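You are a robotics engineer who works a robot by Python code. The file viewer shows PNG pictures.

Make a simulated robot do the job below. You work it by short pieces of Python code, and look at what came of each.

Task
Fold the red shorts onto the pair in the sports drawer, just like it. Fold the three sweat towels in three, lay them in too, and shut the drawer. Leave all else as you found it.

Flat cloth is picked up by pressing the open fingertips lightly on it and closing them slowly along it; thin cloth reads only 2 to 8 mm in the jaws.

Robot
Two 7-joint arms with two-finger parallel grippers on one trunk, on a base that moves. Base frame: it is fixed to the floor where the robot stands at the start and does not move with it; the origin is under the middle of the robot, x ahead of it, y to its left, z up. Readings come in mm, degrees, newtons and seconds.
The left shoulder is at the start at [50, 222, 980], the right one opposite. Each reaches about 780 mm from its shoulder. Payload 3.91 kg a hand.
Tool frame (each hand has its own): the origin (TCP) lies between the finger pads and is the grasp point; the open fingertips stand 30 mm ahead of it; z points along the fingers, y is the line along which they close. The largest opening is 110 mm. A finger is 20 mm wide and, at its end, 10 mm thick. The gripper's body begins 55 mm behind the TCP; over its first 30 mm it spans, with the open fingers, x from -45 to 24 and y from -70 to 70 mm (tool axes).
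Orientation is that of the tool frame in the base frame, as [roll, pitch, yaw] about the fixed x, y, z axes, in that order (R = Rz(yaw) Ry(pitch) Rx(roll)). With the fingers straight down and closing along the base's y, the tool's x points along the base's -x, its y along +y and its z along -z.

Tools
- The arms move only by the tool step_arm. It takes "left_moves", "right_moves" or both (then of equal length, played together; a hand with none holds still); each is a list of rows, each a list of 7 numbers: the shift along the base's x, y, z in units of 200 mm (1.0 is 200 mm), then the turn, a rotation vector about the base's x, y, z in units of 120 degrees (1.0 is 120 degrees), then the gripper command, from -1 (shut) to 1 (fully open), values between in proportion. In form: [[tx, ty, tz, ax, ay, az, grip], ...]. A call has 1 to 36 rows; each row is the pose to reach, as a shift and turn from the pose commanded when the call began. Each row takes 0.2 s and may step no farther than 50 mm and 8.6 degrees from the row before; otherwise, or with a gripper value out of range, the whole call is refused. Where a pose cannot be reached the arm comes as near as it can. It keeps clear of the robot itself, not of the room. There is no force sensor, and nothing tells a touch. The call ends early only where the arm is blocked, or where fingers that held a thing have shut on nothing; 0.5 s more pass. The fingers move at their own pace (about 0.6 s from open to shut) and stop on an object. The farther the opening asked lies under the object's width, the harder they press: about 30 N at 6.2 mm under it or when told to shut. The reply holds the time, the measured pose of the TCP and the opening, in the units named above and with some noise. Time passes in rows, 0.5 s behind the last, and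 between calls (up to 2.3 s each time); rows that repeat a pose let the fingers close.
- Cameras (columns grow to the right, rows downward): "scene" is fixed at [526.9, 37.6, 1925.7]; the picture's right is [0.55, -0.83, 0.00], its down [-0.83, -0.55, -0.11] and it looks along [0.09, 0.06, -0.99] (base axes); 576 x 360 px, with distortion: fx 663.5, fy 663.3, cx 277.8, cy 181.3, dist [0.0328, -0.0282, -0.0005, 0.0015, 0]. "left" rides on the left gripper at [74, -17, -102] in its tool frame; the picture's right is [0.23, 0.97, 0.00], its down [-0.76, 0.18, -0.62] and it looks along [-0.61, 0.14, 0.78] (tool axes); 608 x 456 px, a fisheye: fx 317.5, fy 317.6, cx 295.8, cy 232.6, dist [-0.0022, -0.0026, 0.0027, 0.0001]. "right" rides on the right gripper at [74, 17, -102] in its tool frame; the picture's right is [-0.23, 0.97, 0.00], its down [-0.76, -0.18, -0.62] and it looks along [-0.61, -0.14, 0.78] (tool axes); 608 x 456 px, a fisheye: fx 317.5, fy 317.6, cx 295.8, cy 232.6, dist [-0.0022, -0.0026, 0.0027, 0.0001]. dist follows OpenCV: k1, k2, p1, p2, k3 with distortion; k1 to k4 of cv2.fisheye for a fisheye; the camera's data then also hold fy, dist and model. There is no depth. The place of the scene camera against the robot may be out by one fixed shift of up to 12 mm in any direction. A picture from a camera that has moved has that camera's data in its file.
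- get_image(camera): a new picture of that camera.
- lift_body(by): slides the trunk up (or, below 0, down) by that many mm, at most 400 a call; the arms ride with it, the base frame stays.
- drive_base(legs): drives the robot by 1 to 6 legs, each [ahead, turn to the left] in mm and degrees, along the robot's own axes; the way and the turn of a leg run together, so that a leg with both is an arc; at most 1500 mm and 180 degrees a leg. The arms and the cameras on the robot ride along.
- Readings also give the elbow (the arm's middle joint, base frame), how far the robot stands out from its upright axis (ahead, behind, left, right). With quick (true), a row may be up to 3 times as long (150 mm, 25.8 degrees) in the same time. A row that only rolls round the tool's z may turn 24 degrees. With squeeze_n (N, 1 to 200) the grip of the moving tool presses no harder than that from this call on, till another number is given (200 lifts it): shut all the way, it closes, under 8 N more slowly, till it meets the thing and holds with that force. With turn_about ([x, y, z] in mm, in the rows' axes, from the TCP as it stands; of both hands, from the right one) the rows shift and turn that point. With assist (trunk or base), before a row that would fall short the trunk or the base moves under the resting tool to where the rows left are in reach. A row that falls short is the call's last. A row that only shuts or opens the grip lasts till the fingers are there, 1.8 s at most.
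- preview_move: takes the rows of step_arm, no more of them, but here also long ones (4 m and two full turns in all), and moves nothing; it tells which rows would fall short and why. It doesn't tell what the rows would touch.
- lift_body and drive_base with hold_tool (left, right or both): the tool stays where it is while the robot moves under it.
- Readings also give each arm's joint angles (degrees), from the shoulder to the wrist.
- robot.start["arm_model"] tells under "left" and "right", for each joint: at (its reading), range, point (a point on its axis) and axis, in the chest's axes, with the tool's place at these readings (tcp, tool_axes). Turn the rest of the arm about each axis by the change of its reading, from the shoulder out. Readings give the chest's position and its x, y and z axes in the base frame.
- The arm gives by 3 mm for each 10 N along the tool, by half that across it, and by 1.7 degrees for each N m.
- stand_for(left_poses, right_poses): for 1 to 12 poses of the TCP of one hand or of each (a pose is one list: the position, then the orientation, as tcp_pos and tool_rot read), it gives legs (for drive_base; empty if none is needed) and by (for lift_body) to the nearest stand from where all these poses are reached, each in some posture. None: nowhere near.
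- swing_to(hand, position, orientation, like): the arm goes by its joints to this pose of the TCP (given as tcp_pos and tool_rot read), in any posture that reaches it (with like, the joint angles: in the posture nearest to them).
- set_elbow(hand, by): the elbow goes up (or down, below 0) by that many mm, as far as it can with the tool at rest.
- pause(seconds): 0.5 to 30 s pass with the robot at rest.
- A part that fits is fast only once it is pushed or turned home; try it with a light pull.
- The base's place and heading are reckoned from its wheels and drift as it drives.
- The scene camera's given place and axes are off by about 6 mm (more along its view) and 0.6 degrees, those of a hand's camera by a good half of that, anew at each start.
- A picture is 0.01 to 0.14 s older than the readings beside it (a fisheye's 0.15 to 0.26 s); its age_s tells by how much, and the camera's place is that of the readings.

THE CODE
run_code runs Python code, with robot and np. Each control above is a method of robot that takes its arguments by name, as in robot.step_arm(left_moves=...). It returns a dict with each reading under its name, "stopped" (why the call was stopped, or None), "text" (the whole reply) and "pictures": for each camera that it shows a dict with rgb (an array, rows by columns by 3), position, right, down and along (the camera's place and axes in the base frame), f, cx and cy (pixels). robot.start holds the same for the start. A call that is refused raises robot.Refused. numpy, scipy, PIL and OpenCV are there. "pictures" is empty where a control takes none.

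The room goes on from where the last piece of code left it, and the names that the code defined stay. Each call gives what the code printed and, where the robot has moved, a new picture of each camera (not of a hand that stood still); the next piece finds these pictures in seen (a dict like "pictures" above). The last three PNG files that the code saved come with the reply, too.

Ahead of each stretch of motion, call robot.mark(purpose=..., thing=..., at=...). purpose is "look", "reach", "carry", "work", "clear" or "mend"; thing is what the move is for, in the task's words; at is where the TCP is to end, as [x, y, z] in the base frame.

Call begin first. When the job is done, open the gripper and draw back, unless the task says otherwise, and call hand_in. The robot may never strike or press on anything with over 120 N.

Request:
begin()

```text
The code runs in /workdir/runs/start0.
t: 0.0
left_tcp_pos: [390.1, 201.1, 987.4]
left_tool_rot: [-180.0, 0.0, 180.0]
left_finger_gap: 110.2
left_joint angles: [134.7, 45.9, -108.9, 103.5, 122.5, -97.3, 54.5]
left_elbow: [211.0, 423.0, 1130.0]
right_tcp_pos: [455.3, -96.4, 1002.7]
right_tool_rot: [-179.9, -0.1, -180.0]
right_finger_gap: 110.2
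right_joint angles: [126.8, 22.7, -103.9, 79.7, -57.1, 97.6, -125.0]
right_elbow: [279.0, -319.0, 1145.0]
trunk travel left (down, up): [-222.0, 261.0]
robot x, y, heading: [-0.3, -1.2, -0.2]
stands out: [500.0, 290.0, 490.0, 390.0]
chest position: [-0.0, 0.0, 979.6]
chest axes: [[1.0, 0.0, 0.0], [0.0, 1.0, 0.0], [0.0, 0.0, 1.0]]
at 0 s; pictures: scene, right, left
```

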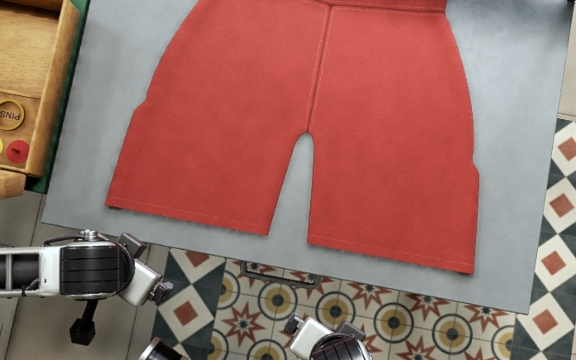

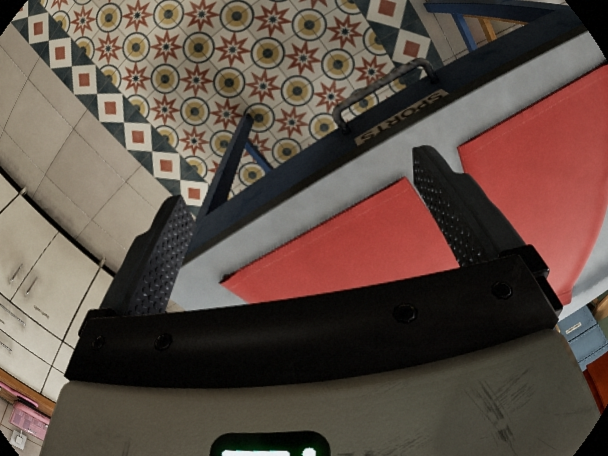

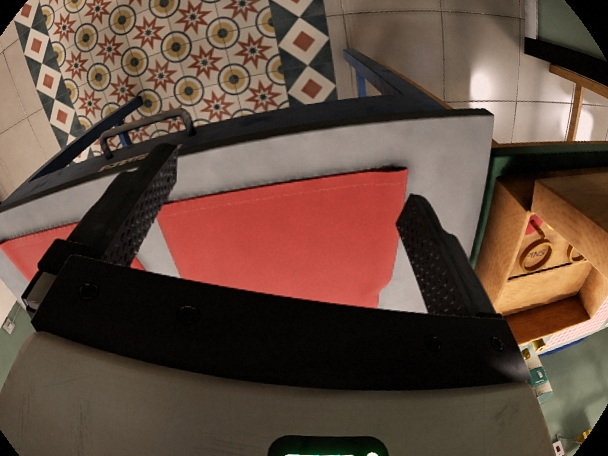

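```python
import json
from PIL import Image
s=robot.start
for k,v in s.items():
    if k not in('pictures',): print(k, v)
for k,p in s['pictures'].items():
    print(k,{a:b for a,b in p.items() if a!='rgb'})
for k,p in s['pictures'].items():
    im=Image.fromarray(p['rgb']); im.resize((im.width*2,im.height*2),Image.LANCZOS).save(f'{k}0.png')
```

```text
stopped None
text t: 0.0
left_tcp_pos: [390.1, 201.1, 987.4]
left_tool_rot: [-180.0, 0.0, 180.0]
left_finger_gap: 110.2
left_joint angles: [134.7, 45.9, -108.9, 103.5, 122.5, -97.3, 54.5]
left_elbow: [211.0, 423.0, 1130.0]
right_tcp_pos: [455.3, -96.4, 1002.7]
right_tool_rot: [-179.9, -0.1, -180.0]
right_finger_gap: 110.2
right_joint angles: [126.8, 22.7, -103.9, 79.7, -57.1, 97.6, -125.0]
right_elbow: [279.0, -319.0, 1145.0]
trunk travel left (down, up): [-222.0, 261.0]
robot x, y, heading: [-0.3, -1.2, -0.2]
stands out: [500.0, 290.0, 490.0, 390.0]
chest position: [-0.0, 0.0, 979.6]
chest axes: [[1.0, 0.0, 0.0], [0.0, 1.0, 0.0], [0.0, 0.0, 1.0]]
t 0.0
left_tcp_pos [390.1, 201.1, 987.4]
left_tool_rot [-180.0, 0.0, 180.0]
left_finger_gap 110.2
left_joint angles [134.7, 45.9, -108.9, 103.5, 122.5, -97.3, 54.5]
left_elbow [211.0, 423.0, 1130.0]
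right_tcp_pos [455.3, -96.4, 1002.7]
right_tool_rot [-179.9, -0.1, -180.0]
right_finger_gap 110.2
right_joint angles [126.8, 22.7, -103.9, 79.7, -57.1, 97.6, -125.0]
right_elbow [279.0, -319.0, 1145.0]
trunk travel left (down, up) [-222.0, 261.0]
robot x, y, heading [-0.3, -1.2, -0.2]
stands out [500.0, 290.0, 490.0, 390.0]
chest position [-0.0, 0.0, 979.6]
chest axes [[1.0, 0.0, 0.0], [0.0, 1.0, 0.0], [0.0, 0.0, 1.0]]
arm_model {'left': {'at': [134.68, 45.91, -108.86, 103.49, 122.54, -97.32, 54.54], 'range': [[-66.0, 170.0], [-23.0, 147.0], [-147.0, 147.0], [2.0, 144.0], [-164.0, 164.0], [-115.0, 115.0], [-172.0, 172.0]], 'point': [[50.0, 157.8, 0.0], [50.0, 222.2, 0.0], [94.2, 286.4, 43.7], [211.5, 422.8, 150.6], [277.4, 359.3, 172.9], [390.1, 201.1, 197.8], [390.1, 201.1, 142.8]], 'axis': [[0.0, -1.0, 0.0], [-0.7031, 0.0, 0.7111], [-0.4948, -0.7182, -0.4892], [0.5003, 0.2249, -0.8361], [-0.5755, 0.8078, -0.1271], [-0.8144, -0.5803, -0.0002], [0.0001, -0.0004, 1.0]], 'slides': [False, False, False, False, False, False, False], 'tcp': [390.1, 201.1, 7.8], 'tool_axes': [[-1.0, -0.0002, 0.0001], [-0.0002, 1.0, 0.0004], [-0.0001, 0.0004, -1.0]]}, 'right': {'at': [126.8, 22.68, -103.94, 79.72, -57.15, 97.58, -125.03], 'range': [[-66.0, 170.0], [-23.0, 147.0], [-147.0, 147.0], [2.0, 144.0], [-164.0, 164.0], [-115.0, 115.0], [-172.0, 172.0]], 'point': [[50.0, -157.8, 0.0], [50.0, -222.2, 0.0], [116.0, -256.7, 49.3], [278.8, -319.1, 165.1], [344.1, -255.0, 187.8], [455.5, -95.9, 213.1], [455.4, -96.1, 158.1]], 'axis': [[0.0, -1.0, 0.0], [0.599, 0.0, -0.8008], [0.7388, -0.3856, 0.5526], [-0.507, 0.2222, 0.8328], [0.5687, 0.8123, 0.1295], [-0.8192, 0.5736, -0.0003], [-0.0012, -0.0022, -1.0]], 'slides': [False, False, False, False, False, False, False], 'tcp': [455.3, -96.4, 23.1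], 'tool_axes': [[-1.0, -0.0006, 0.0012], [-0.0006, 1.0, -0.0022], [-0.0012, -0.0022, -1.0]]}}
scene {'position': array([ 526.9,   37.6, 1925.7]), 'right': array([ 0.553 , -0.8332,  0.    ]), 'down': array([-0.8284, -0.5499, -0.1064]), 'along': array([ 0.0887,  0.0589, -0.9943]), 'f': 663.5, 'cx': 277.8, 'cy': 181.3, 'fy': 663.3, 'dist': array([ 0.0328, -0.0282, -0.0005,  0.0015,  0.    ]), 'model': 'radial', 'age_s': 0.1}
right {'position': array([ 381.8,  -78.3, 1104.7]), 'right': array([ 0.2261,  0.9741, -0.002 ]), 'down': array([ 0.7623, -0.1756,  0.6229]), 'along': array([ 0.6064, -0.1424, -0.7823]), 'f': 317.5, 'cx': 295.8, 'cy': 232.6, 'fy': 317.6, 'dist': array([-0.0022, -0.0026,  0.0027,  0.0001]), 'model': 'fisheye', 'age_s': 0.206}
left {'position': array([ 316.8,  184. , 1089.2]), 'right': array([-2.279e-01,  9.737e-01,  7.000e-04]), 'down': array([0.7614, 0.1778, 0.6234]), 'along': array([ 0.6069,  0.1426, -0.7818]), 'f': 317.5, 'cx': 295.8, 'cy': 232.6, 'fy': 317.6, 'dist': array([-0.0022, -0.0026,  0.0027,  0.0001]), 'model': 'fisheye', 'age_s': 0.224}
at 0 s; pictures: scene0.png, right0.png, left0.png
```

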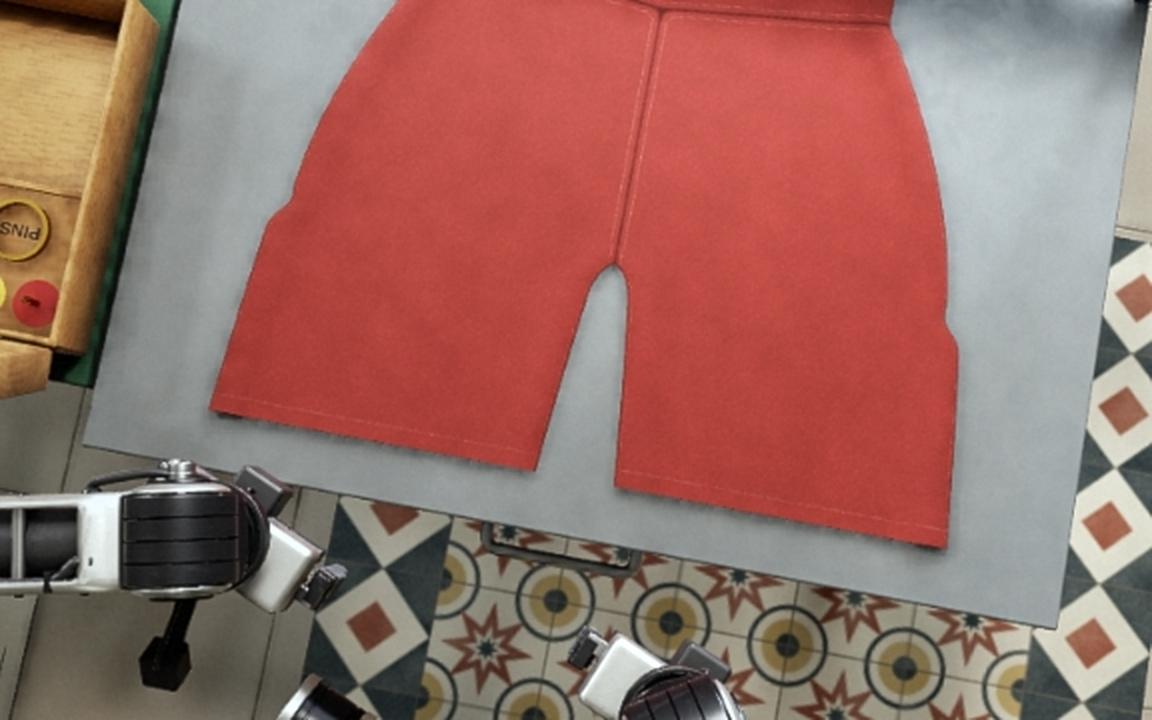

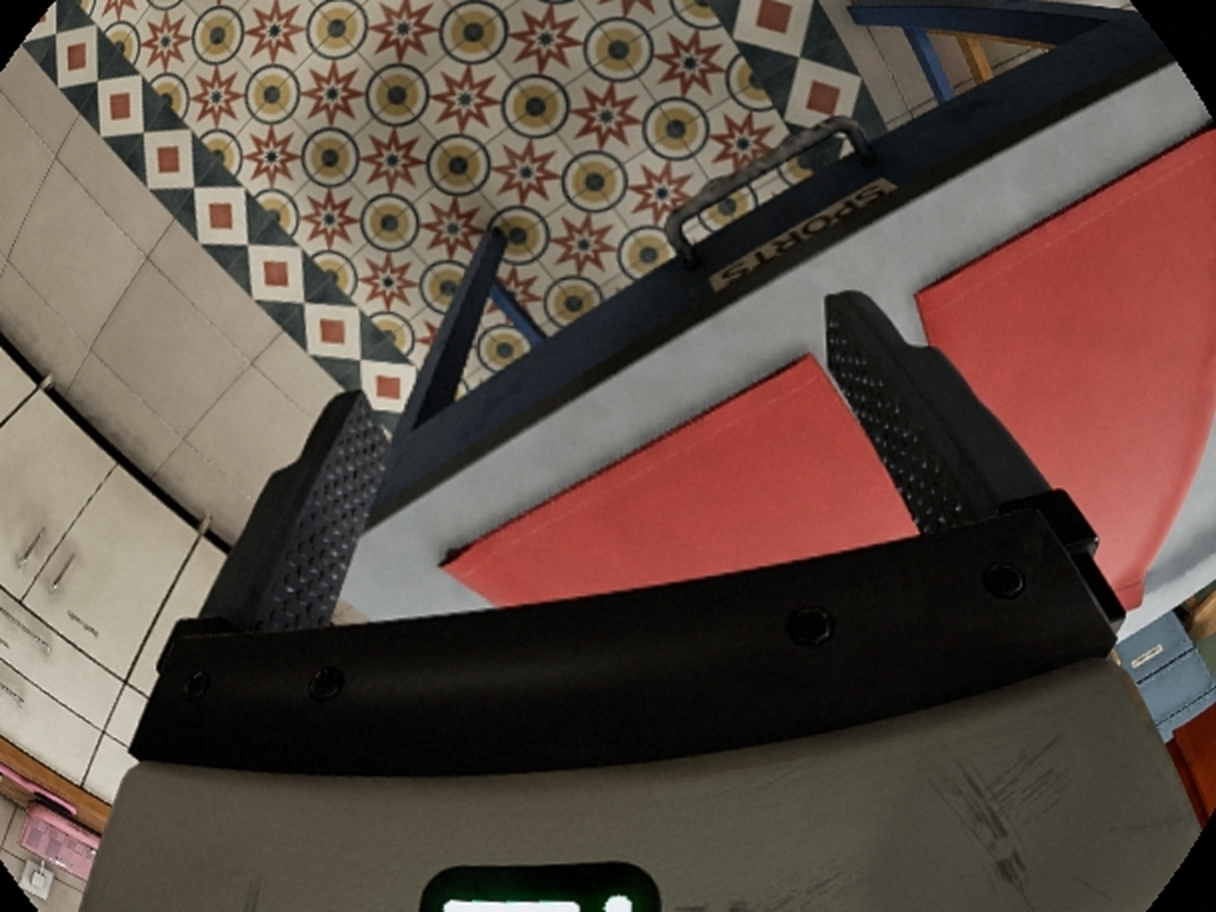

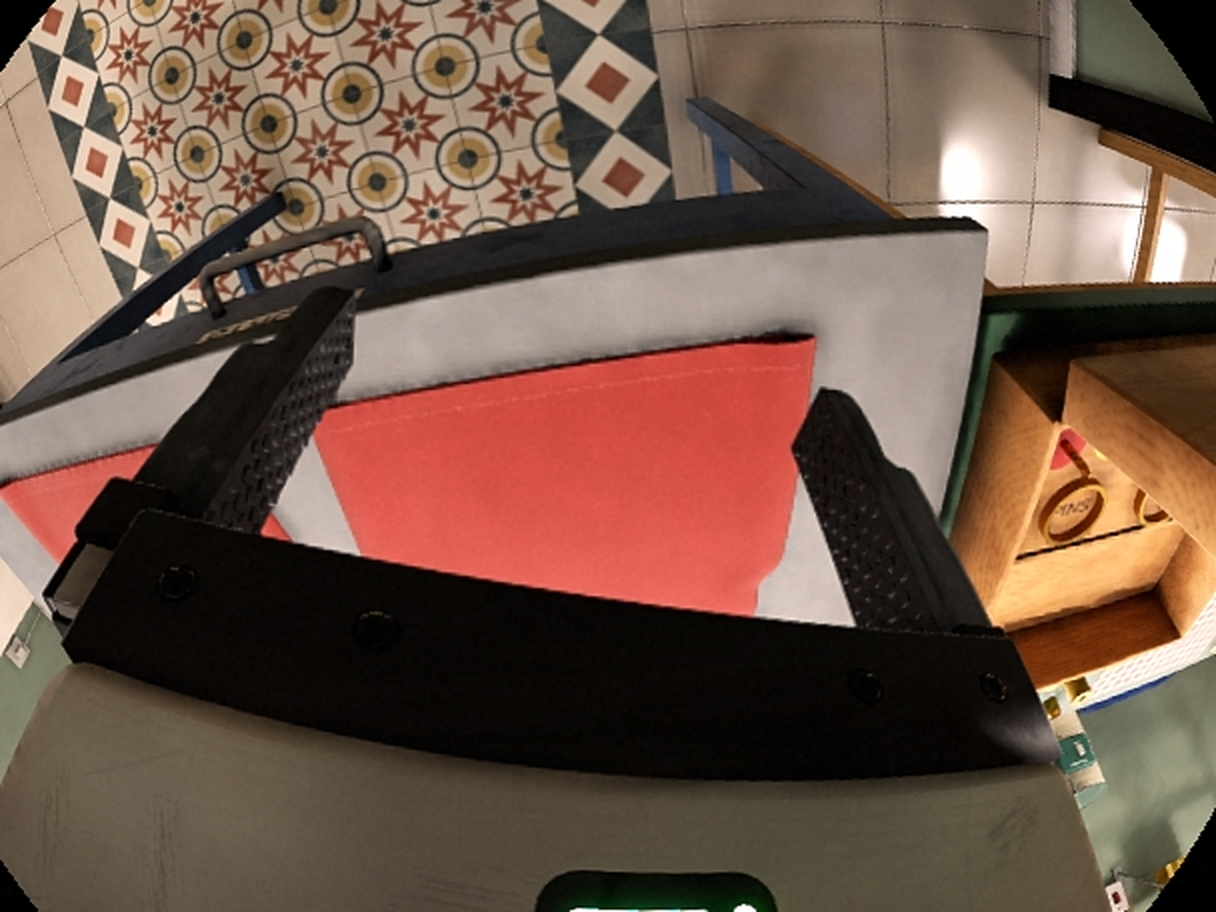

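```python
import cv2
from scipy.spatial.transform import Rotation as Rot
from PIL import ImageDraw
def Kof(p): return np.array([[p['f'],0,p['cx']],[0,p.get('fy',p['f']),p['cy']],[0,0,1.]])
def Rof(p): return np.array([p['right'],p['down'],p['along']],float).T
def ray(p,uv):
    uv=np.array(uv,float).reshape(-1,1,2)
    if p['model']=='fisheye':
        x=(uv[:,0,0]-p['cx'])/p['f']; y=(uv[:,0,1]-p['cy'])/p['fy']
        td=np.hypot(x,y); th=td.copy(); k=p['dist']
        for i in range(20):
            th=td/(1+k[0]*th**2+k[1]*th**4+k[2]*th**6+k[3]*th**8)
        s=np.sin(th)/np.maximum(td,1e-9)
        d=np.stack([x*s,y*s,np.cos(th)],1)
    else:
        n=cv2.undistortPoints(uv,Kof(p),np.array(p['dist'],float))[:,0]
        d=np.c_[n,np.ones(len(n))]
    d=d@Rof(p).T
    return d/np.linalg.norm(d,axis=1,keepdims=True)
def proj(p,P):
    P=np.array(P,float).reshape(-1,3); c=(P-p['position'])@Rof(p)
    if p['model']=='fisheye':
        r=np.hypot(c[:,0],c[:,1]); th=np.arctan2(r,c[:,2]); k=p['dist']
        td=th*(1+k[0]*th**2+k[1]*th**4+k[2]*th**6+k[3]*th**8)
        s=td/np.maximum(r,1e-9)
        return np.stack([c[:,0]*s*p['f']+p['cx'],c[:,1]*s*p['fy']+p['cy']],1)
    k=p['dist']; x=c[:,0]/c[:,2]; y=c[:,1]/c[:,2]; r2=x*x+y*y
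    r2=np.minimum(r2,1.5)
    rad=1+k[0]*r2+k[1]*r2**2+k[4]*r2**3
    xd=x*rad+2*k[2]*x*y+k[3]*(r2+2*x*x); yd=y*rad+k[2]*(r2+2*y*y)+2*k[3]*x*y
    return np.stack([xd*p['f']+p['cx'],yd*p['fy']+p['cy']],1)
def onz(p,uv,z):
    d=ray(p,uv); t=(z-p['position'][2])/d[:,2]
    return p['position']+d*t[:,None]
def tri(*obs):
    A=np.zeros((3,3));b=np.zeros(3);L=[]
    for p,uv in obs:
        d=ray(p,uv)[0]; M=np.eye(3)-np.outer(d,d); A+=M; b+=M@p['position']; L.append((M,p['position']))
    X=np.linalg.solve(A,b)
    return X.round(1),[round(float(np.linalg.norm(M@(X-o))),1) for M,o in L]
def crop(p,box,sc,name,gain=1.0):
    a=p['rgb'] if isinstance(p,dict) else p
    if gain!=1: a=(255*(a/255.)**(1/gain)).astype(np.uint8)
    im=Image.fromarray(a).crop(box); im=im.resize((im.width*sc,im.height*sc),Image.BICUBIC); im.save(name)
P0=robot.start['pictures']; S,L,R=P0['scene'],P0['left'],P0['right']
h=lambda u,v:(u/2-.25,v/2-.25)
print('left leg outer hem',tri((S,h(210,409)),(L,h(814,339))))
print('left leg inner hem',tri((S,h(536,471)),(R,h(917,296))))
print('right leg inner hem',tri((S,h(615,486)),(R,h(811,353))))
print('right leg outer hem',tri((S,h(947,548)),(R,h(442,566)),(L,h(1,488))))
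print('table FL',tri((S,h(83,445)),(L,h(987,231))))
print('handle L foot',tri((R,h(866,158)),(L,h(382,263))))
print('handle R foot',tri((R,h(690,262)),(L,h(219,311))))
print('handle L corner',tri((R,h(843,123)),(L,h(368,224)),(S,h(487,547))))
print('handle R corner',tri((R,h(675,220)),(L,h(207,273)),(S,h(634,572))))
```

```text
left leg outer hem (array([431.4, 328.7, 801.7]), [1.8, 1.8])
left leg inner hem (array([540.6,  68.5, 801.8]), [1.1, 1.1])
right leg inner hem (array([567.9,   5. , 798.1]), [0.0, 0.0])
right leg outer hem (array([ 677. , -254.7,  806.3]), [1.9, 2.0, 0.7])
table FL (array([344.3, 402. , 797.3]), [3.6, 3.6])
handle L foot (array([483.4,  80.7, 701.5]), [0.7, 0.7])
handle R foot (array([539.4, -48.5, 700.1]), [0.5, 0.5])
handle L corner (array([459.3,  68.4, 697.1]), [0.3, 1.5, 1.3])
handle R corner (array([511.4, -55.4, 698.1]), [3.2, 3.4, 4.3])
at 0 s; pictures: none, as the robot has not moved
```

```python
ZT=797
FL,FR=onz(S,[h(83,445),h(1057,629)],ZT); print(FL,FR,np.linalg.norm(FR-FL))
ey=(FL-FR)/np.linalg.norm(FL-FR); ex=np.array([ey[1],-ey[0],0]); TH=np.degrees(np.arctan2(ex[1],ex[0])); print(TH)
O=(FL+FR)/2; O[2]=0
def T(P): 
    P=np.array(P,float); return np.stack([(P-O)@ex,(P-O)@ey,P[...,2]],-1)
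def B(p):
    p=np.array(p,float); return O+p[...,0:1]*ex+p[...,1:2]*ey+p[...,2:3]*np.array([0,0,1.])
print('O',O,'robot',T([0,0,0]))
pts={'LO':(210,409),'LI':(536,471),'RI':(615,486),'RO':(947,548),'crotch':(614,264),'Lnotch':(272,218),'Rnotch':(958,345),'waistR':(892,26),'waistM':(662,10),'Ltop':(398,0),'tabL':(180,0),'tabR':(1148,0)}
for k,v in pts.items(): print(k,T(onz(S,[h(*v)],802)[0]).round(0))
for P in ([459.3,68.4,697],[511.4,-55.4,698],[483.4,80.7,701],[539.4,-48.5,700]): print(T(P).round(0))
def ortho(p,z,xr,yr,res=1.0,name=None,grid=50,gain=1.0,save=True):
    xs=np.arange(xr[1],xr[0],-res); ys=np.arange(yr[1],yr[0],-res)
    X,Y=np.meshgrid(xs,ys,indexing='ij'); P=B(np.stack([X,Y,np.full_like(X,z,dtype=float)],-1).reshape(-1,3))
    uv=proj(p,P).reshape(len(xs),len(ys),2).astype(np.float32)
    im=cv2.remap(p['rgb'],uv[...,0],uv[...,1],cv2.INTER_CUBIC)
    if gain!=1: im=(255*(im/255.)**(1/gain)).astype(np.uint8)
    raw=im.copy()
    if grid:
        I=Image.fromarray(im); d=ImageDraw.Draw(I,'RGBA')
        for x in range(int(np.ceil(xr[0]/grid))*grid,int(xr[1])+1,grid):
            r=(xr[1]-x)/res; d.line([(0,r),(I.width,r)],fill=(0,255,255,70)); d.text((2,r-11),str(x),fill=(255,255,0,255))
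        for y in range(int(np.ceil(yr[0]/grid))*grid,int(yr[1])+1,grid):
            c=(yr[1]-y)/res; d.line([(c,0),(c,I.height)],fill=(0,255,255,70)); d.text((c+2,2),str(y),fill=(255,255,0,255))
        im=np.array(I)
    if name: Image.fromarray(im).save(name)
    return raw
ortho(S,800,(-250,550),(-600,600),1.0,'o.png')
def persp(p,fwd,fov,name,size=(900,700),up=(0,0,1),gain=1.0):
    fwd=np.array(fwd,float);fwd/=np.linalg.norm(fwd); r=np.cross(fwd,up); r/=np.linalg.norm(r); dn=np.cross(fwd,r)
    f=size[0]/2/np.tan(np.radians(fov/2)); U,V=np.meshgrid(np.arange(size[0])-size[0]/2,np.arange(size[1])-size[1]/2)
    D=fwd+U[...,None]/f*r+V[...,None]/f*dn
    uv=proj(p,p['position']+D.reshape(-1,3)*1000).reshape(size[1],size[0],2).astype(np.float32)
    im=cv2.remap(p['rgb'],uv[...,0],uv[...,1],cv2.INTER_CUBIC)
    if gain!=1: im=(255*(im/255.)**(1/gain)).astype(np.uint8)
    Image.fromarray(im).save(name)
crop(R,(500,230,608,456),5,'c1.png',1.4)
crop(L,(470,130,608,456),3,'c2.png',1.2)
```

```text
[347.47950801 400.08562821 797.        ] [ 672.41598385 -366.02785818  797.        ] 832.1740126717842
22.98355954903938
O [509.94774593  17.02888502   0.        ] robot [-476.11574666  183.44067783    0.        ]
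LO [ 49. 316. 802.]
LI [ 49.  34. 802.]
RI [ 49. -33. 802.]
RO [  49. -315.  802.]
crotch [235.   1. 802.]
Lnotch [220. 298. 802.]
Rnotch [ 220. -298.  802.]
waistR [ 486. -199.  802.]
waistM [464.   1. 802.]
Ltop [431. 229. 802.]
tabL [395. 416. 802.]
tabR [ 549. -413.  802.]
[-27.  67. 697.]
[-27. -67. 698.]
[  0.  69. 701.]
[  2. -72. 700.]
at 0 s; pictures: o.png, c1.png, c2.png
```

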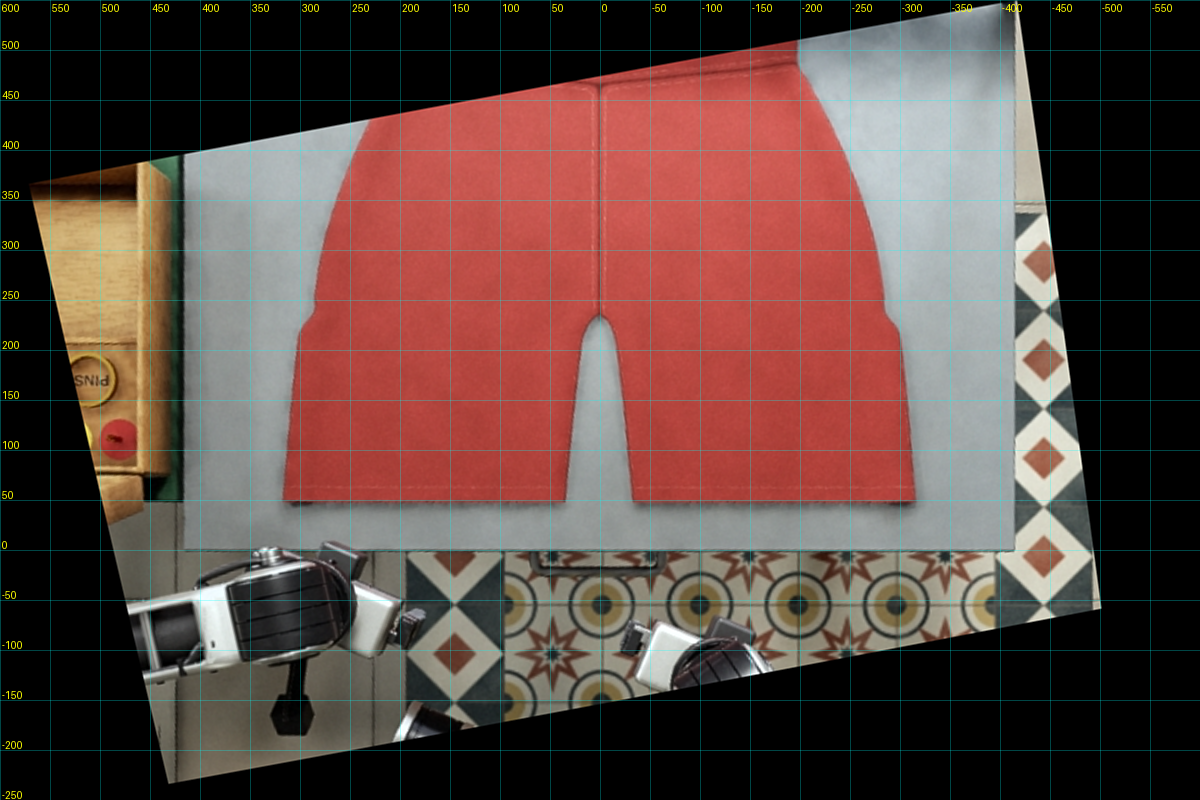

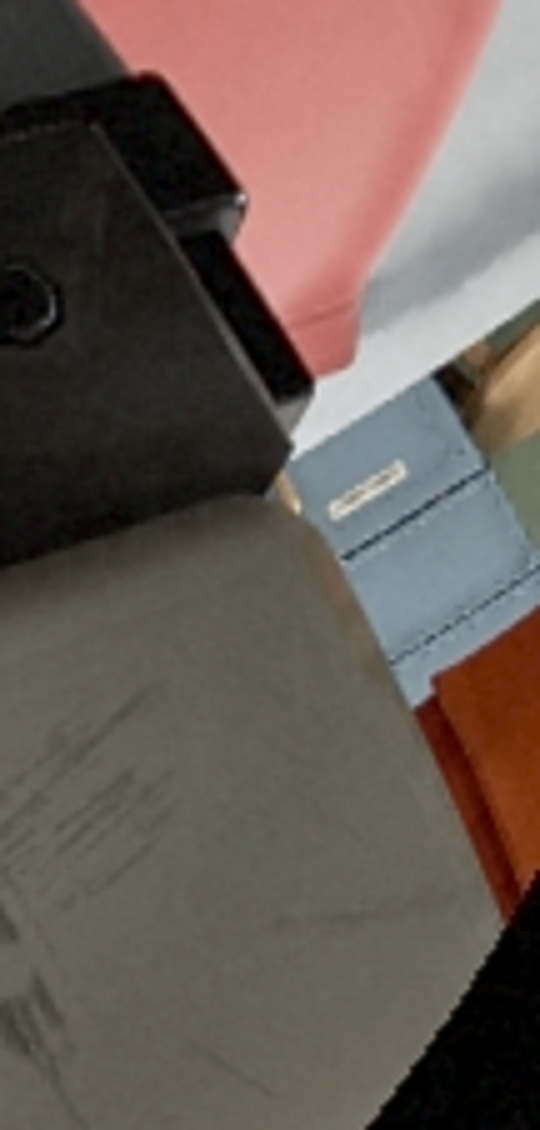

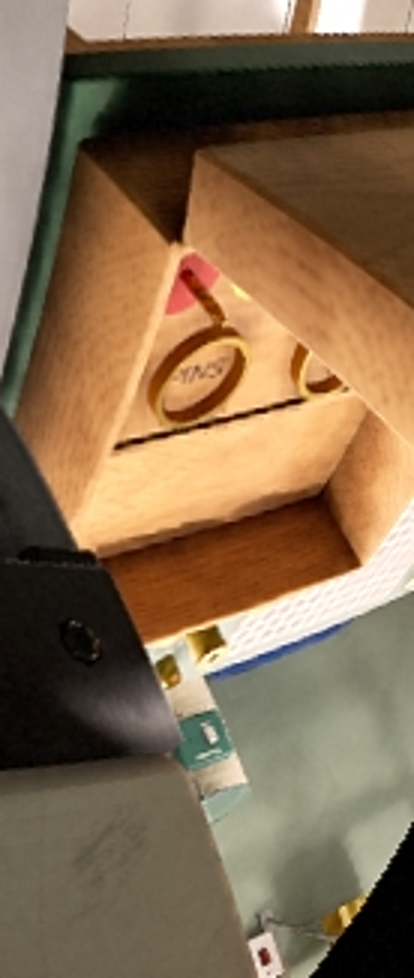

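```python
from scipy.spatial.transform import Slerp
RD=Rot.from_matrix([[-1,0,0],[0,1,0],[0,0,-1]])
def RT(spin=0,tilt=0,head=0):
    "tool orientation in table frame: spin about vertical, then fingers tilted by tilt toward heading head"
    a=np.radians(head); ax=np.array([np.sin(a),-np.cos(a),0])
    return Rot.from_rotvec(ax*np.radians(tilt))*Rot.from_euler('z',spin,degrees=True)*RD
def RB(r): return Rot.from_euler('z',TH,degrees=True)*r
def RTb(r): return Rot.from_euler('z',-TH,degrees=True)*r
cmd={}; last={}
def sync(r,hands=('left','right')):
    for hd in hands:
        g=cmd[hd][2] if hd in cmd else 110.
        cmd[hd]=[np.array(r[hd+'_tcp_pos'],float),Rot.from_euler('xyz',r[hd+'_tool_rot'],degrees=True),g]
sync(robot.start); last=robot.start
def cur(hd): return T(cmd[hd][0]),RTb(cmd[hd][1]),cmd[hd][2]
def rep(r):
    global last; last=r
    print('t',r.get('t'),'stopped',r['stopped'])
    for hd in('left','right'):
        if hd+'_tcp_pos' in r:
            print(' ',hd,'T',T(r[hd+'_tcp_pos']).round(1),'cmd',T(cmd[hd][0]).round(1),'gap',r[hd+'_finger_gap'],'q',r.get(hd+'_joint angles'),'elb',T(r[hd+'_elbow']).round(0))
    if 'robot x, y, heading' in r:
        x,y,hh=r['robot x, y, heading']; print('  base T',T([x,y,0]).round(0)[:2],round(hh-TH,1),'chest z',r['chest position'][2],'out',r['stands out'])
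def dense(start,wps):
    "wps: (pos,rot,gap,n) in table frame; None keeps; n rows"
    p,r,g=start; out=[]
    for P,Rr,G,n in wps:
        P=p if P is None else np.array(P,float); Rr=r if Rr is None else Rr; G=g if G is None else G
        dv=(Rr*r.inv()).as_rotvec()
        if n is None: n=max(1,int(np.ceil(max(np.linalg.norm(P-p)/44,np.degrees(np.linalg.norm(dv))/7.8))))
        for i in range(1,n+1):
            s=i/n; out.append((p+(P-p)*s,Rot.from_rotvec(dv*s)*r,g+(G-g)*s))
        p,r,g=P,Rr,G
    return out
def smooth(start,seq,it=1):
    for _ in range(it):
        al=[start]+seq; new=[]
        for i in range(1,len(al)-1):
            p=(al[i-1][0]+2*al[i][0]+al[i+1][0])/4
            v=((al[i-1][1]*al[i][1].inv()).as_rotvec()+(al[i+1][1]*al[i][1].inv()).as_rotvec())/4
            new.append((p,Rot.from_rotvec(v)*al[i][1],al[i][2]))
        seq=new+[al[-1]]
    return seq
def path(hd,wps,sm=0): 
    st=cur(hd); return smooth(st,dense(st,wps),sm)
def rows(hd,seq):
    p0,r0,_=cmd[hd]
    return [list(map(float,np.r_[(B(p)-p0)/200,np.degrees((RB(r)*r0.inv()).as_rotvec())/120,np.clip(g/55-1,-1,1)])) for p,r,g in seq]
def pad(l,r):
    if l and r:
        n=max(len(l),len(r)); l=l+[l[-1]]*(n-len(l)); r=r+[r[-1]]*(n-len(r))
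    return l,r
def prev(l=None,r=None):
    l,r=pad(l,r); kw={}
    def sub(s):
        if len(s)<=36: return s
        return [s[i] for i in np.linspace(0,len(s)-1,36).round().astype(int)]
    if l: kw['left_moves']=rows('left',sub(l))
    if r: kw['right_moves']=rows('right',sub(r))
    o=robot.preview_move(**kw); print(o['text']); return o
def go(l=None,r=None,**k):
    l,r=pad(l,r); n=len(l or r); 
    nch=int(np.ceil(n/36)); cuts=np.linspace(0,n,nch+1).round().astype(int)
    for a,b in zip(cuts[:-1],cuts[1:]):
        kw=dict(k)
        if l: kw['left_moves']=rows('left',l[a:b])
        if r: kw['right_moves']=rows('right',r[a:b])
        o=robot.step_arm(**kw)
        for hd,s in(('left',l),('right',r)):
            if s: cmd[hd]=[B(s[b-1][0]),RB(s[b-1][1]),s[b-1][2]]
        if o['stopped']:
            print(o['text']); sync(o,[hd for hd,s in(('left',l),('right',r)) if s]); break
    rep(o); return o
def mark(purpose,thing,at): robot.mark(purpose=purpose,thing=thing,at=[float(v) for v in B(at)])
def pic(c): return robot.get_image(camera=c)['pictures'][c]
print(cur('left')[0],cur('right')[0])
l=path('left',[((-40,200,1130),RT(0,35,0),110,None)])
prev(l)
print(robot.stand_for(right_poses=[list(B((-35,0,698)))+list(RB(RT(-90,75,0)).as_euler('xyz',degrees=True))])['text'])
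```

```text
[-38.46017128 216.25557288 987.4       ] [ -94.59987469  -83.08641165 1002.7       ]
every row is in reach
legs: []
by: 0.0
at 0 s; pictures: scene
```

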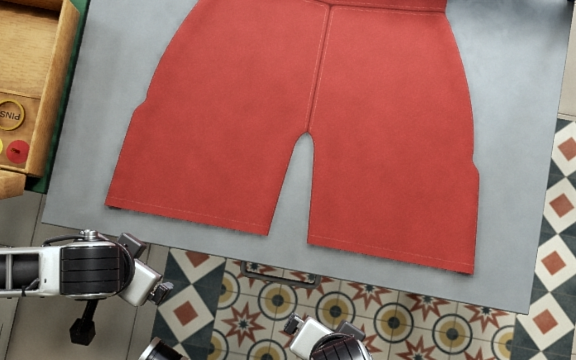

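```python
l=path('left',[((-20,200,1130),RT(0,40,0),110,None)])
mark('look','sweat towels',(-20,200,1130))
o=go(l)
p=pic('left'); LK1=p
im=Image.fromarray(p['rgb']).rotate(180); im.resize((1216,912),Image.BICUBIC).save('a.png')
```

```text
t 1.7 stopped None
  left T [ -20.2  199.8 1130.7] cmd [ -20.  200. 1130.] gap 110.2 q [152.6, 37.6, -106.5, 102.9, 102.0, -98.1, 79.6] elb [-169.  476. 1197.]
  right T [ -94.6  -83.  1002.6] cmd [ -94.6  -83.1 1002.7] gap 110.2 q [126.8, 22.7, -103.9, 79.7, -57.2, 97.6, -125.0] elb [-344. -219. 1145.]
  base T [-477.  182.] -23.2 chest z 979.7 out [500.0, 290.0, 460.0, 390.0]
at 2 s; pictures: scene, left, a.png
```

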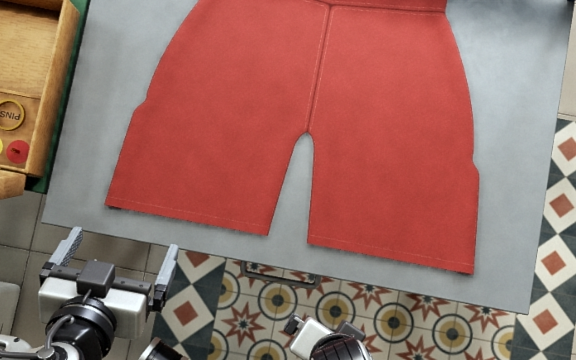

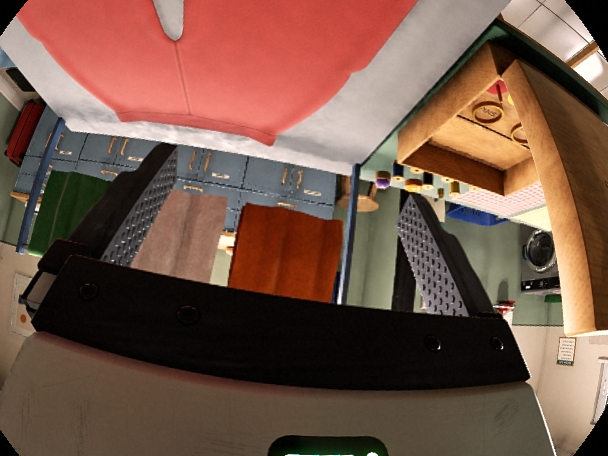

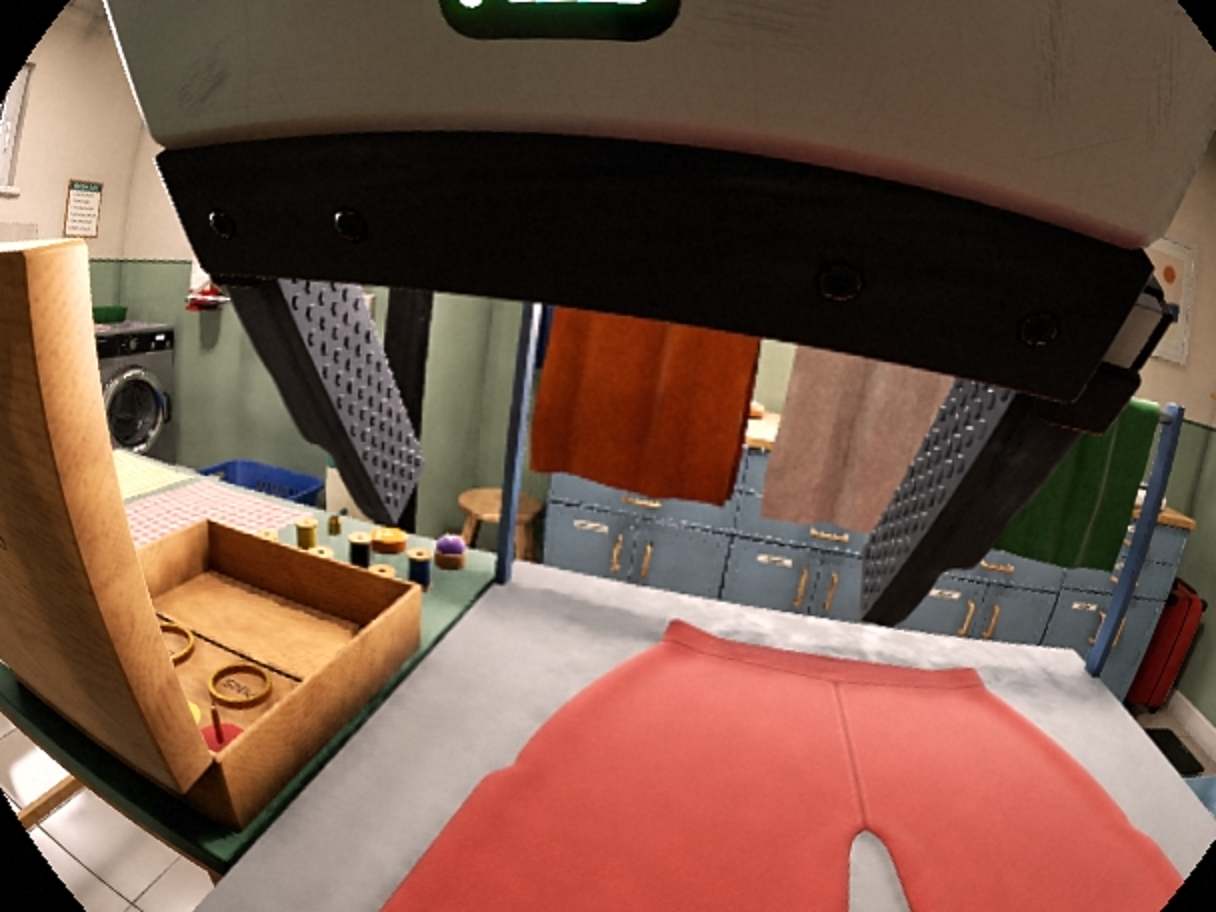

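```python
hr=lambda u,v:(607-(u/2-.25),455-(v/2-.25))
def onx(p,uv,x):
    d=ray(p,uv); o=T(p['position']); dT=np.stack([d@ex,d@ey,d[:,2]],1); t=(x-o[0])/dT[:,0]
    return o+dT*t[:,None]
def ony(p,uv,y):
    d=ray(p,uv); o=T(p['position']); dT=np.stack([d@ex,d@ey,d[:,2]],1); t=(y-o[1])/dT[:,1]
    return o+dT*t[:,None]
def onzT(p,uv,z): return T(onz(p,uv,z))
for k,v in {'postL':(503,583),'postR':(1093,677),'backR':(1072,650),'backL':(520,561),'waistL':(674,619),'waistR':(974,669),'wbL':(664,643),'wbR':(983,688),'mid':(838,683),'crotch':(865,829)}.items(): print(k,onzT(LK1,[hr(*v)],799)[0].round(0))
for k,v in {'postRtop':(1176,405),'greenTop':(1158,402),'greenBR':(1115,570),'beigeBL':(762,519),'beigeBR':(872,533),'orBL':(531,471),'orBR':(727,505)}.items(): print(k,onx(LK1,[hr(*v)],570)[0].round(0))
print('lid',T(tri((LK1,hr(182,794)),(L,h(1070,363)))[0]),'box corner',T(tri((LK1,hr(215,755)),(L,h(1060,425)),(S,h(55,345)))[0]))
print('lid top',ony(LK1,[hr(85,240)],455))
def orthox(p,x,yr,zr,res=1.0,name=None,grid=50,gain=1.0):
    zs=np.arange(zr[1],zr[0],-res); ys=np.arange(yr[1],yr[0],-res)
    Z,Y=np.meshgrid(zs,ys,indexing='ij'); P=B(np.stack([np.full_like(Z,x,dtype=float),Y,Z],-1).reshape(-1,3))
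    uv=proj(p,P).reshape(len(zs),len(ys),2).astype(np.float32)
    im=cv2.remap(p['rgb'],uv[...,0],uv[...,1],cv2.INTER_CUBIC)
    if gain!=1: im=(255*(im/255.)**(1/gain)).astype(np.uint8)
    I=Image.fromarray(im); d=ImageDraw.Draw(I,'RGBA')
    for z in range(int(np.ceil(zr[0]/grid))*grid,int(zr[1])+1,grid):
        r=(zr[1]-z)/res; d.line([(0,r),(I.width,r)],fill=(0,255,255,70)); d.text((2,r-11),str(z),fill=(255,255,0,255))
    for y in range(int(np.ceil(yr[0]/grid))*grid,int(yr[1])+1,grid):
        c=(yr[1]-y)/res; d.line([(c,0),(c,I.height)],fill=(0,255,255,70)); d.text((c+2,2),str(y),fill=(255,255,0,255))
    if name: I.save(name)
    return im
orthox(LK1,570,(-520,520),(750,1350),1.0,'a.png',gain=1.3)
ortho(LK1,800,(100,750),(-520,520),1.0,'b.png')
```

```text
postL [572. 419. 799.]
postR [ 576. -423.  799.]
backR [ 663. -429.  799.]
backL [652. 423. 799.]
waistL [578. 194. 799.]
waistR [ 568. -212.  799.]
wbL [512. 199. 799.]
wbR [ 518. -208.  799.]
mid [488.  -7. 799.]
crotch [248.  -3. 799.]
postRtop [ 570. -413. 1190.]
greenTop [ 570. -379. 1187.]
greenBR [ 570. -382.  962.]
beigeBL [570. 115. 951.]
beigeBR [570. -18. 958.]
orBL [570. 396. 956.]
orBR [570. 159. 960.]
lid [ 27.04423839 423.96703696 883.6       ] box corner [ 71.5493598  433.11548865 876.        ]
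lid top [[  22.2418299  455.        1172.9384463]]
at 2 s; pictures: a.png, b.png
```

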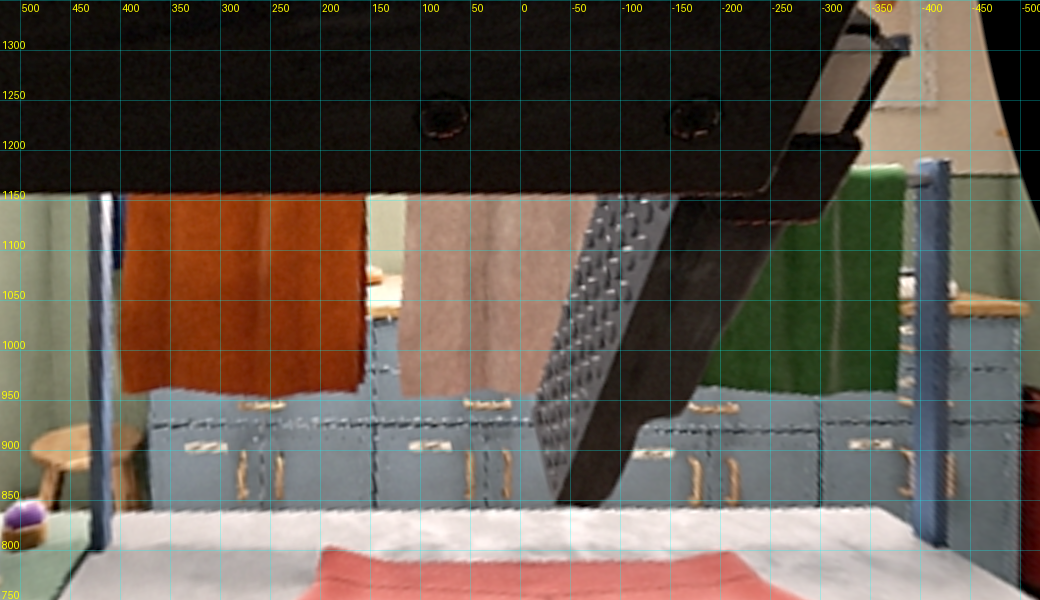

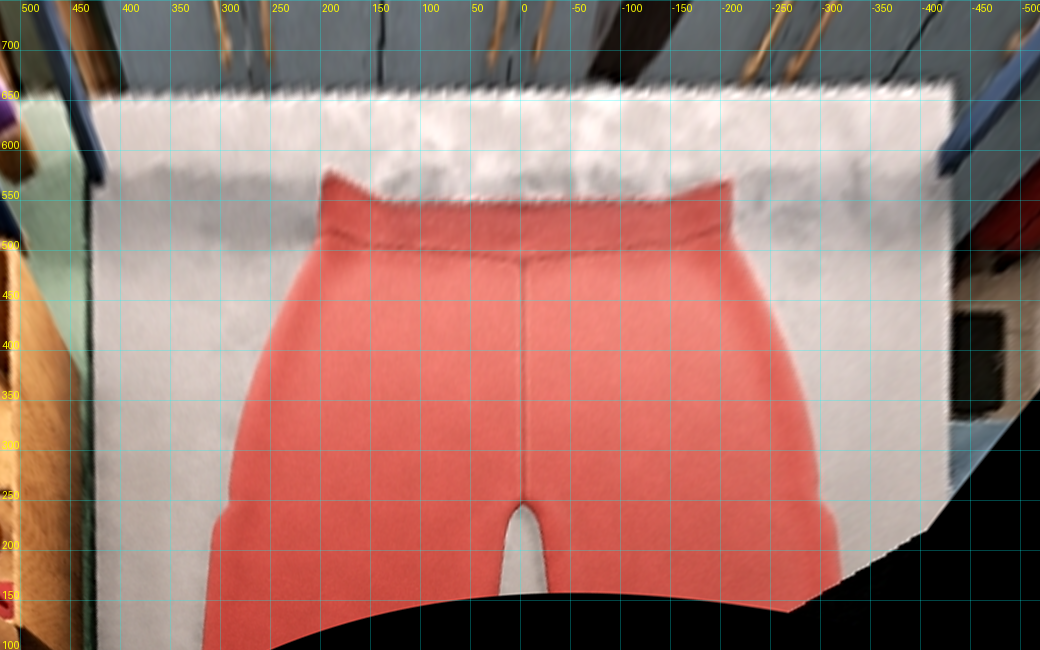

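```python
from scipy.optimize import fsolve
def simlegs(p,legs,n=10):
    x,y,a=p; out=[]
    for d,t in legs:
        for i in range(n):
            am=np.radians(a+t/n/2); x+=d/n*np.cos(am); y+=d/n*np.sin(am); a+=t/n; out.append((x,y,a))
    return np.array(out)
def baseT():
    x,y,hh=last['robot x, y, heading']; return (*T([x,y,0])[:2],hh-TH)
b0=baseT()
def f(v):
    legs=[[-50,v[0]],[v[1],0],[-70,-(b0[2]+v[0])]]
    return simlegs(b0,legs)[-1][:2]-np.array([-680,0])
v=fsolve(f,[70,-200]); legs=[[-50,float(v[0])],[float(v[1]),0],[-70,float(-(b0[2]+v[0]))]]; print(legs)
tr=simlegs(b0,legs)
for nm in('left_tcp_pos','right_tcp_pos','left_elbow'):
    q=T(last[nm])[:2]-np.array(b0[:2]); rr=np.hypot(*q); an=np.degrees(np.arctan2(q[1],q[0]))-b0[2]
    xy=tr[:,:2]+rr*np.c_[np.cos(np.radians(tr[:,2]+an)),np.sin(np.radians(tr[:,2]+an))]
    print(nm,'min dist to lid',np.min(np.hypot(np.minimum(xy[:,0]-15,0),np.minimum(xy[:,1]-420,0))))
for k,(a,b) in {'crotch':((614,264),(865,829)),'waistM':((662,10),(838,683)),'wbR':((892,26),(983,688))}.items():
    X,e=tri((S,h(*a)),(LK1,hr(*b))); print(k,T(X).round(0),e)
```

```text
[[-50, 77.80454603206259], [-170.46707431673508, 0], [-70, -54.62098648302321]]
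left_tcp_pos min dist to lid 101.35891569628373
right_tcp_pos min dist to lid 119.98232442290985
left_elbow min dist to lid 230.87817923400854
crotch [234.   2. 812.] [1.1, 1.1]
waistM [459.   1. 816.] [0.6, 0.6]
wbR [ 482. -192.  817.] [4.7, 4.7]
at 2 s; pictures: none, as the robot has not moved
```

```python
def drive(legs,**k):
    o=robot.drive_base(legs=[[float(a),float(b)] for a,b in legs],**k); sync(o); rep(o); return o
mark('reach','sports drawer',(-35,-10,698))
o=drive(legs)
print(RTb(cmd['right'][1]).as_matrix().round(2))
```

```text
t 9.3 stopped None
  left T [-259.8  198.5 1130.2] cmd [-259.8  198.5 1130.2] gap 110.2 q [153.5, 37.5, -107.6, 102.9, 102.6, -97.4, 79.2] elb [-508.  392. 1198.]
  right T [-216.6  -91.4 1002.7] cmd [-216.6  -91.4 1002.7] gap 110.2 q [126.8, 22.7, -103.8, 79.7, -57.2, 97.7, -125.0] elb [-392. -315. 1144.]
  base T [-670.    5.] 0.1 chest z 979.1 out [500.0, 290.0, 460.0, 390.0]
[[-1.   -0.01 -0.  ]
 [-0.01  1.   -0.  ]
 [ 0.   -0.   -1.  ]]
at 9 s; pictures: scene, right, left
```

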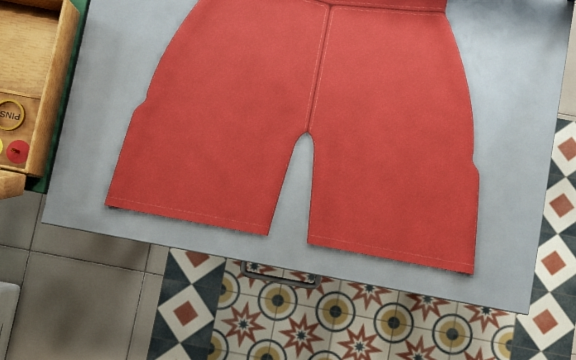

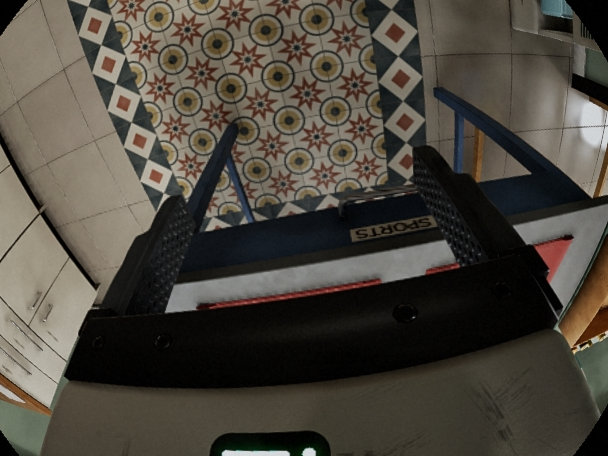

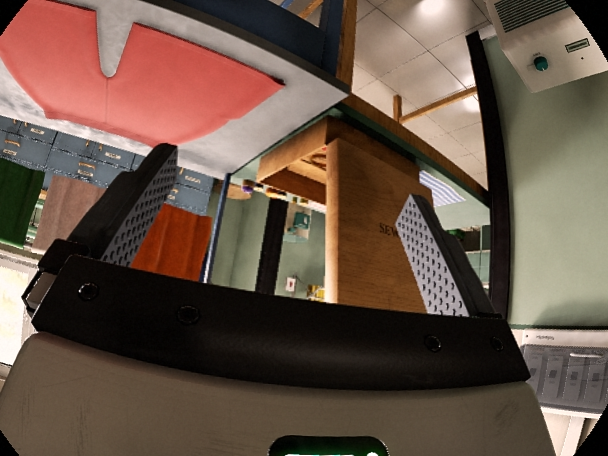

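```python
def overlay(p,lines,name,sc=2,gain=1.0,rot=False,box=None):
    a=p['rgb']
    if gain!=1: a=(255*(a/255.)**(1/gain)).astype(np.uint8)
    I=Image.fromarray(a); I=I.resize((I.width*sc,I.height*sc),Image.BICUBIC); d=ImageDraw.Draw(I)
    for ln in lines:
        ln=np.array(ln,float).reshape(-1,3)
        if len(ln)==1:
            u,v=(proj(p,B(ln))[0]+.5)*sc; d.ellipse([u-3,v-3,u+3,v+3],outline=(0,255,0)); continue
        P=np.concatenate([np.linspace(a,b,20) for a,b in zip(ln[:-1],ln[1:])])
        uv=(proj(p,B(P))+.5)*sc; d.line([tuple(q) for q in uv],fill=(0,255,0),width=1)
    if box: I=I.crop([b*sc for b in box])
    if rot: I=I.rotate(180)
    I.save(name)
TAB=[(650,416,797),(0,416,797),(0,-416,797),(650,-416,797)]
HAN=[(0,70,700),(-27,70,700),(-27,-70,700),(0,-70,700)]
SH=[[(49,316,802),(49,34,802)],[(49,-316,802),(49,-34,802)]]
R1=pic('right');L1=pic('left')
overlay(R1,[TAB,HAN]+SH,'a.png',gain=1.8); overlay(L1,[TAB,HAN]+SH,'b.png',gain=1.3)
def RH(yaw,tilt,side):
    # fingers forward, closing vertical; side=+1 camera on the left
    r=RT(-90*side,90-tilt,0); yax=r.as_matrix()[:,1]; yax=yax*np.sign(yax[2])
    return Rot.from_rotvec(yax*np.radians(yaw))*r
for side in(1,-1):
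  for yaw in (0,20):
    r=RH(yaw,15,side); z=r.as_matrix()[:,2]; G=np.array([-27,-10,700])-z*12
    print(side,yaw); prev(r=path('right',[(G-z*70+[0,0,15],r,45,None),(G,r,45,None),(G+[-300,0,0],r,0,None)]))
```

```text
1 0
every row is in reach
1 20
right hand would fall short: row 12, 13, 14, 15, 16, 17, 18, 19, 20, 21, 22, 23 (row 12: joint 5 at its end (1 is at the shoulder); short by 7.0 mm and 2.0 degrees; another posture of the arm reaches the last pose; with assist the robot looks for a place from which the rows are in reach)
-1 0
every row is in reach
-1 20
right hand would fall short: row 14, 15, 16, 17, 18, 19, 20, 21, 22, 23, 24, 25 (row 14: joint 3, 5 at its end (1 is at the shoulder); short by 10.0 mm and 4.0 degrees; another posture of the arm reaches the last pose; with assist the robot looks for a place from which the rows are in reach)
at 9 s; pictures: scene, a.png, b.png
```

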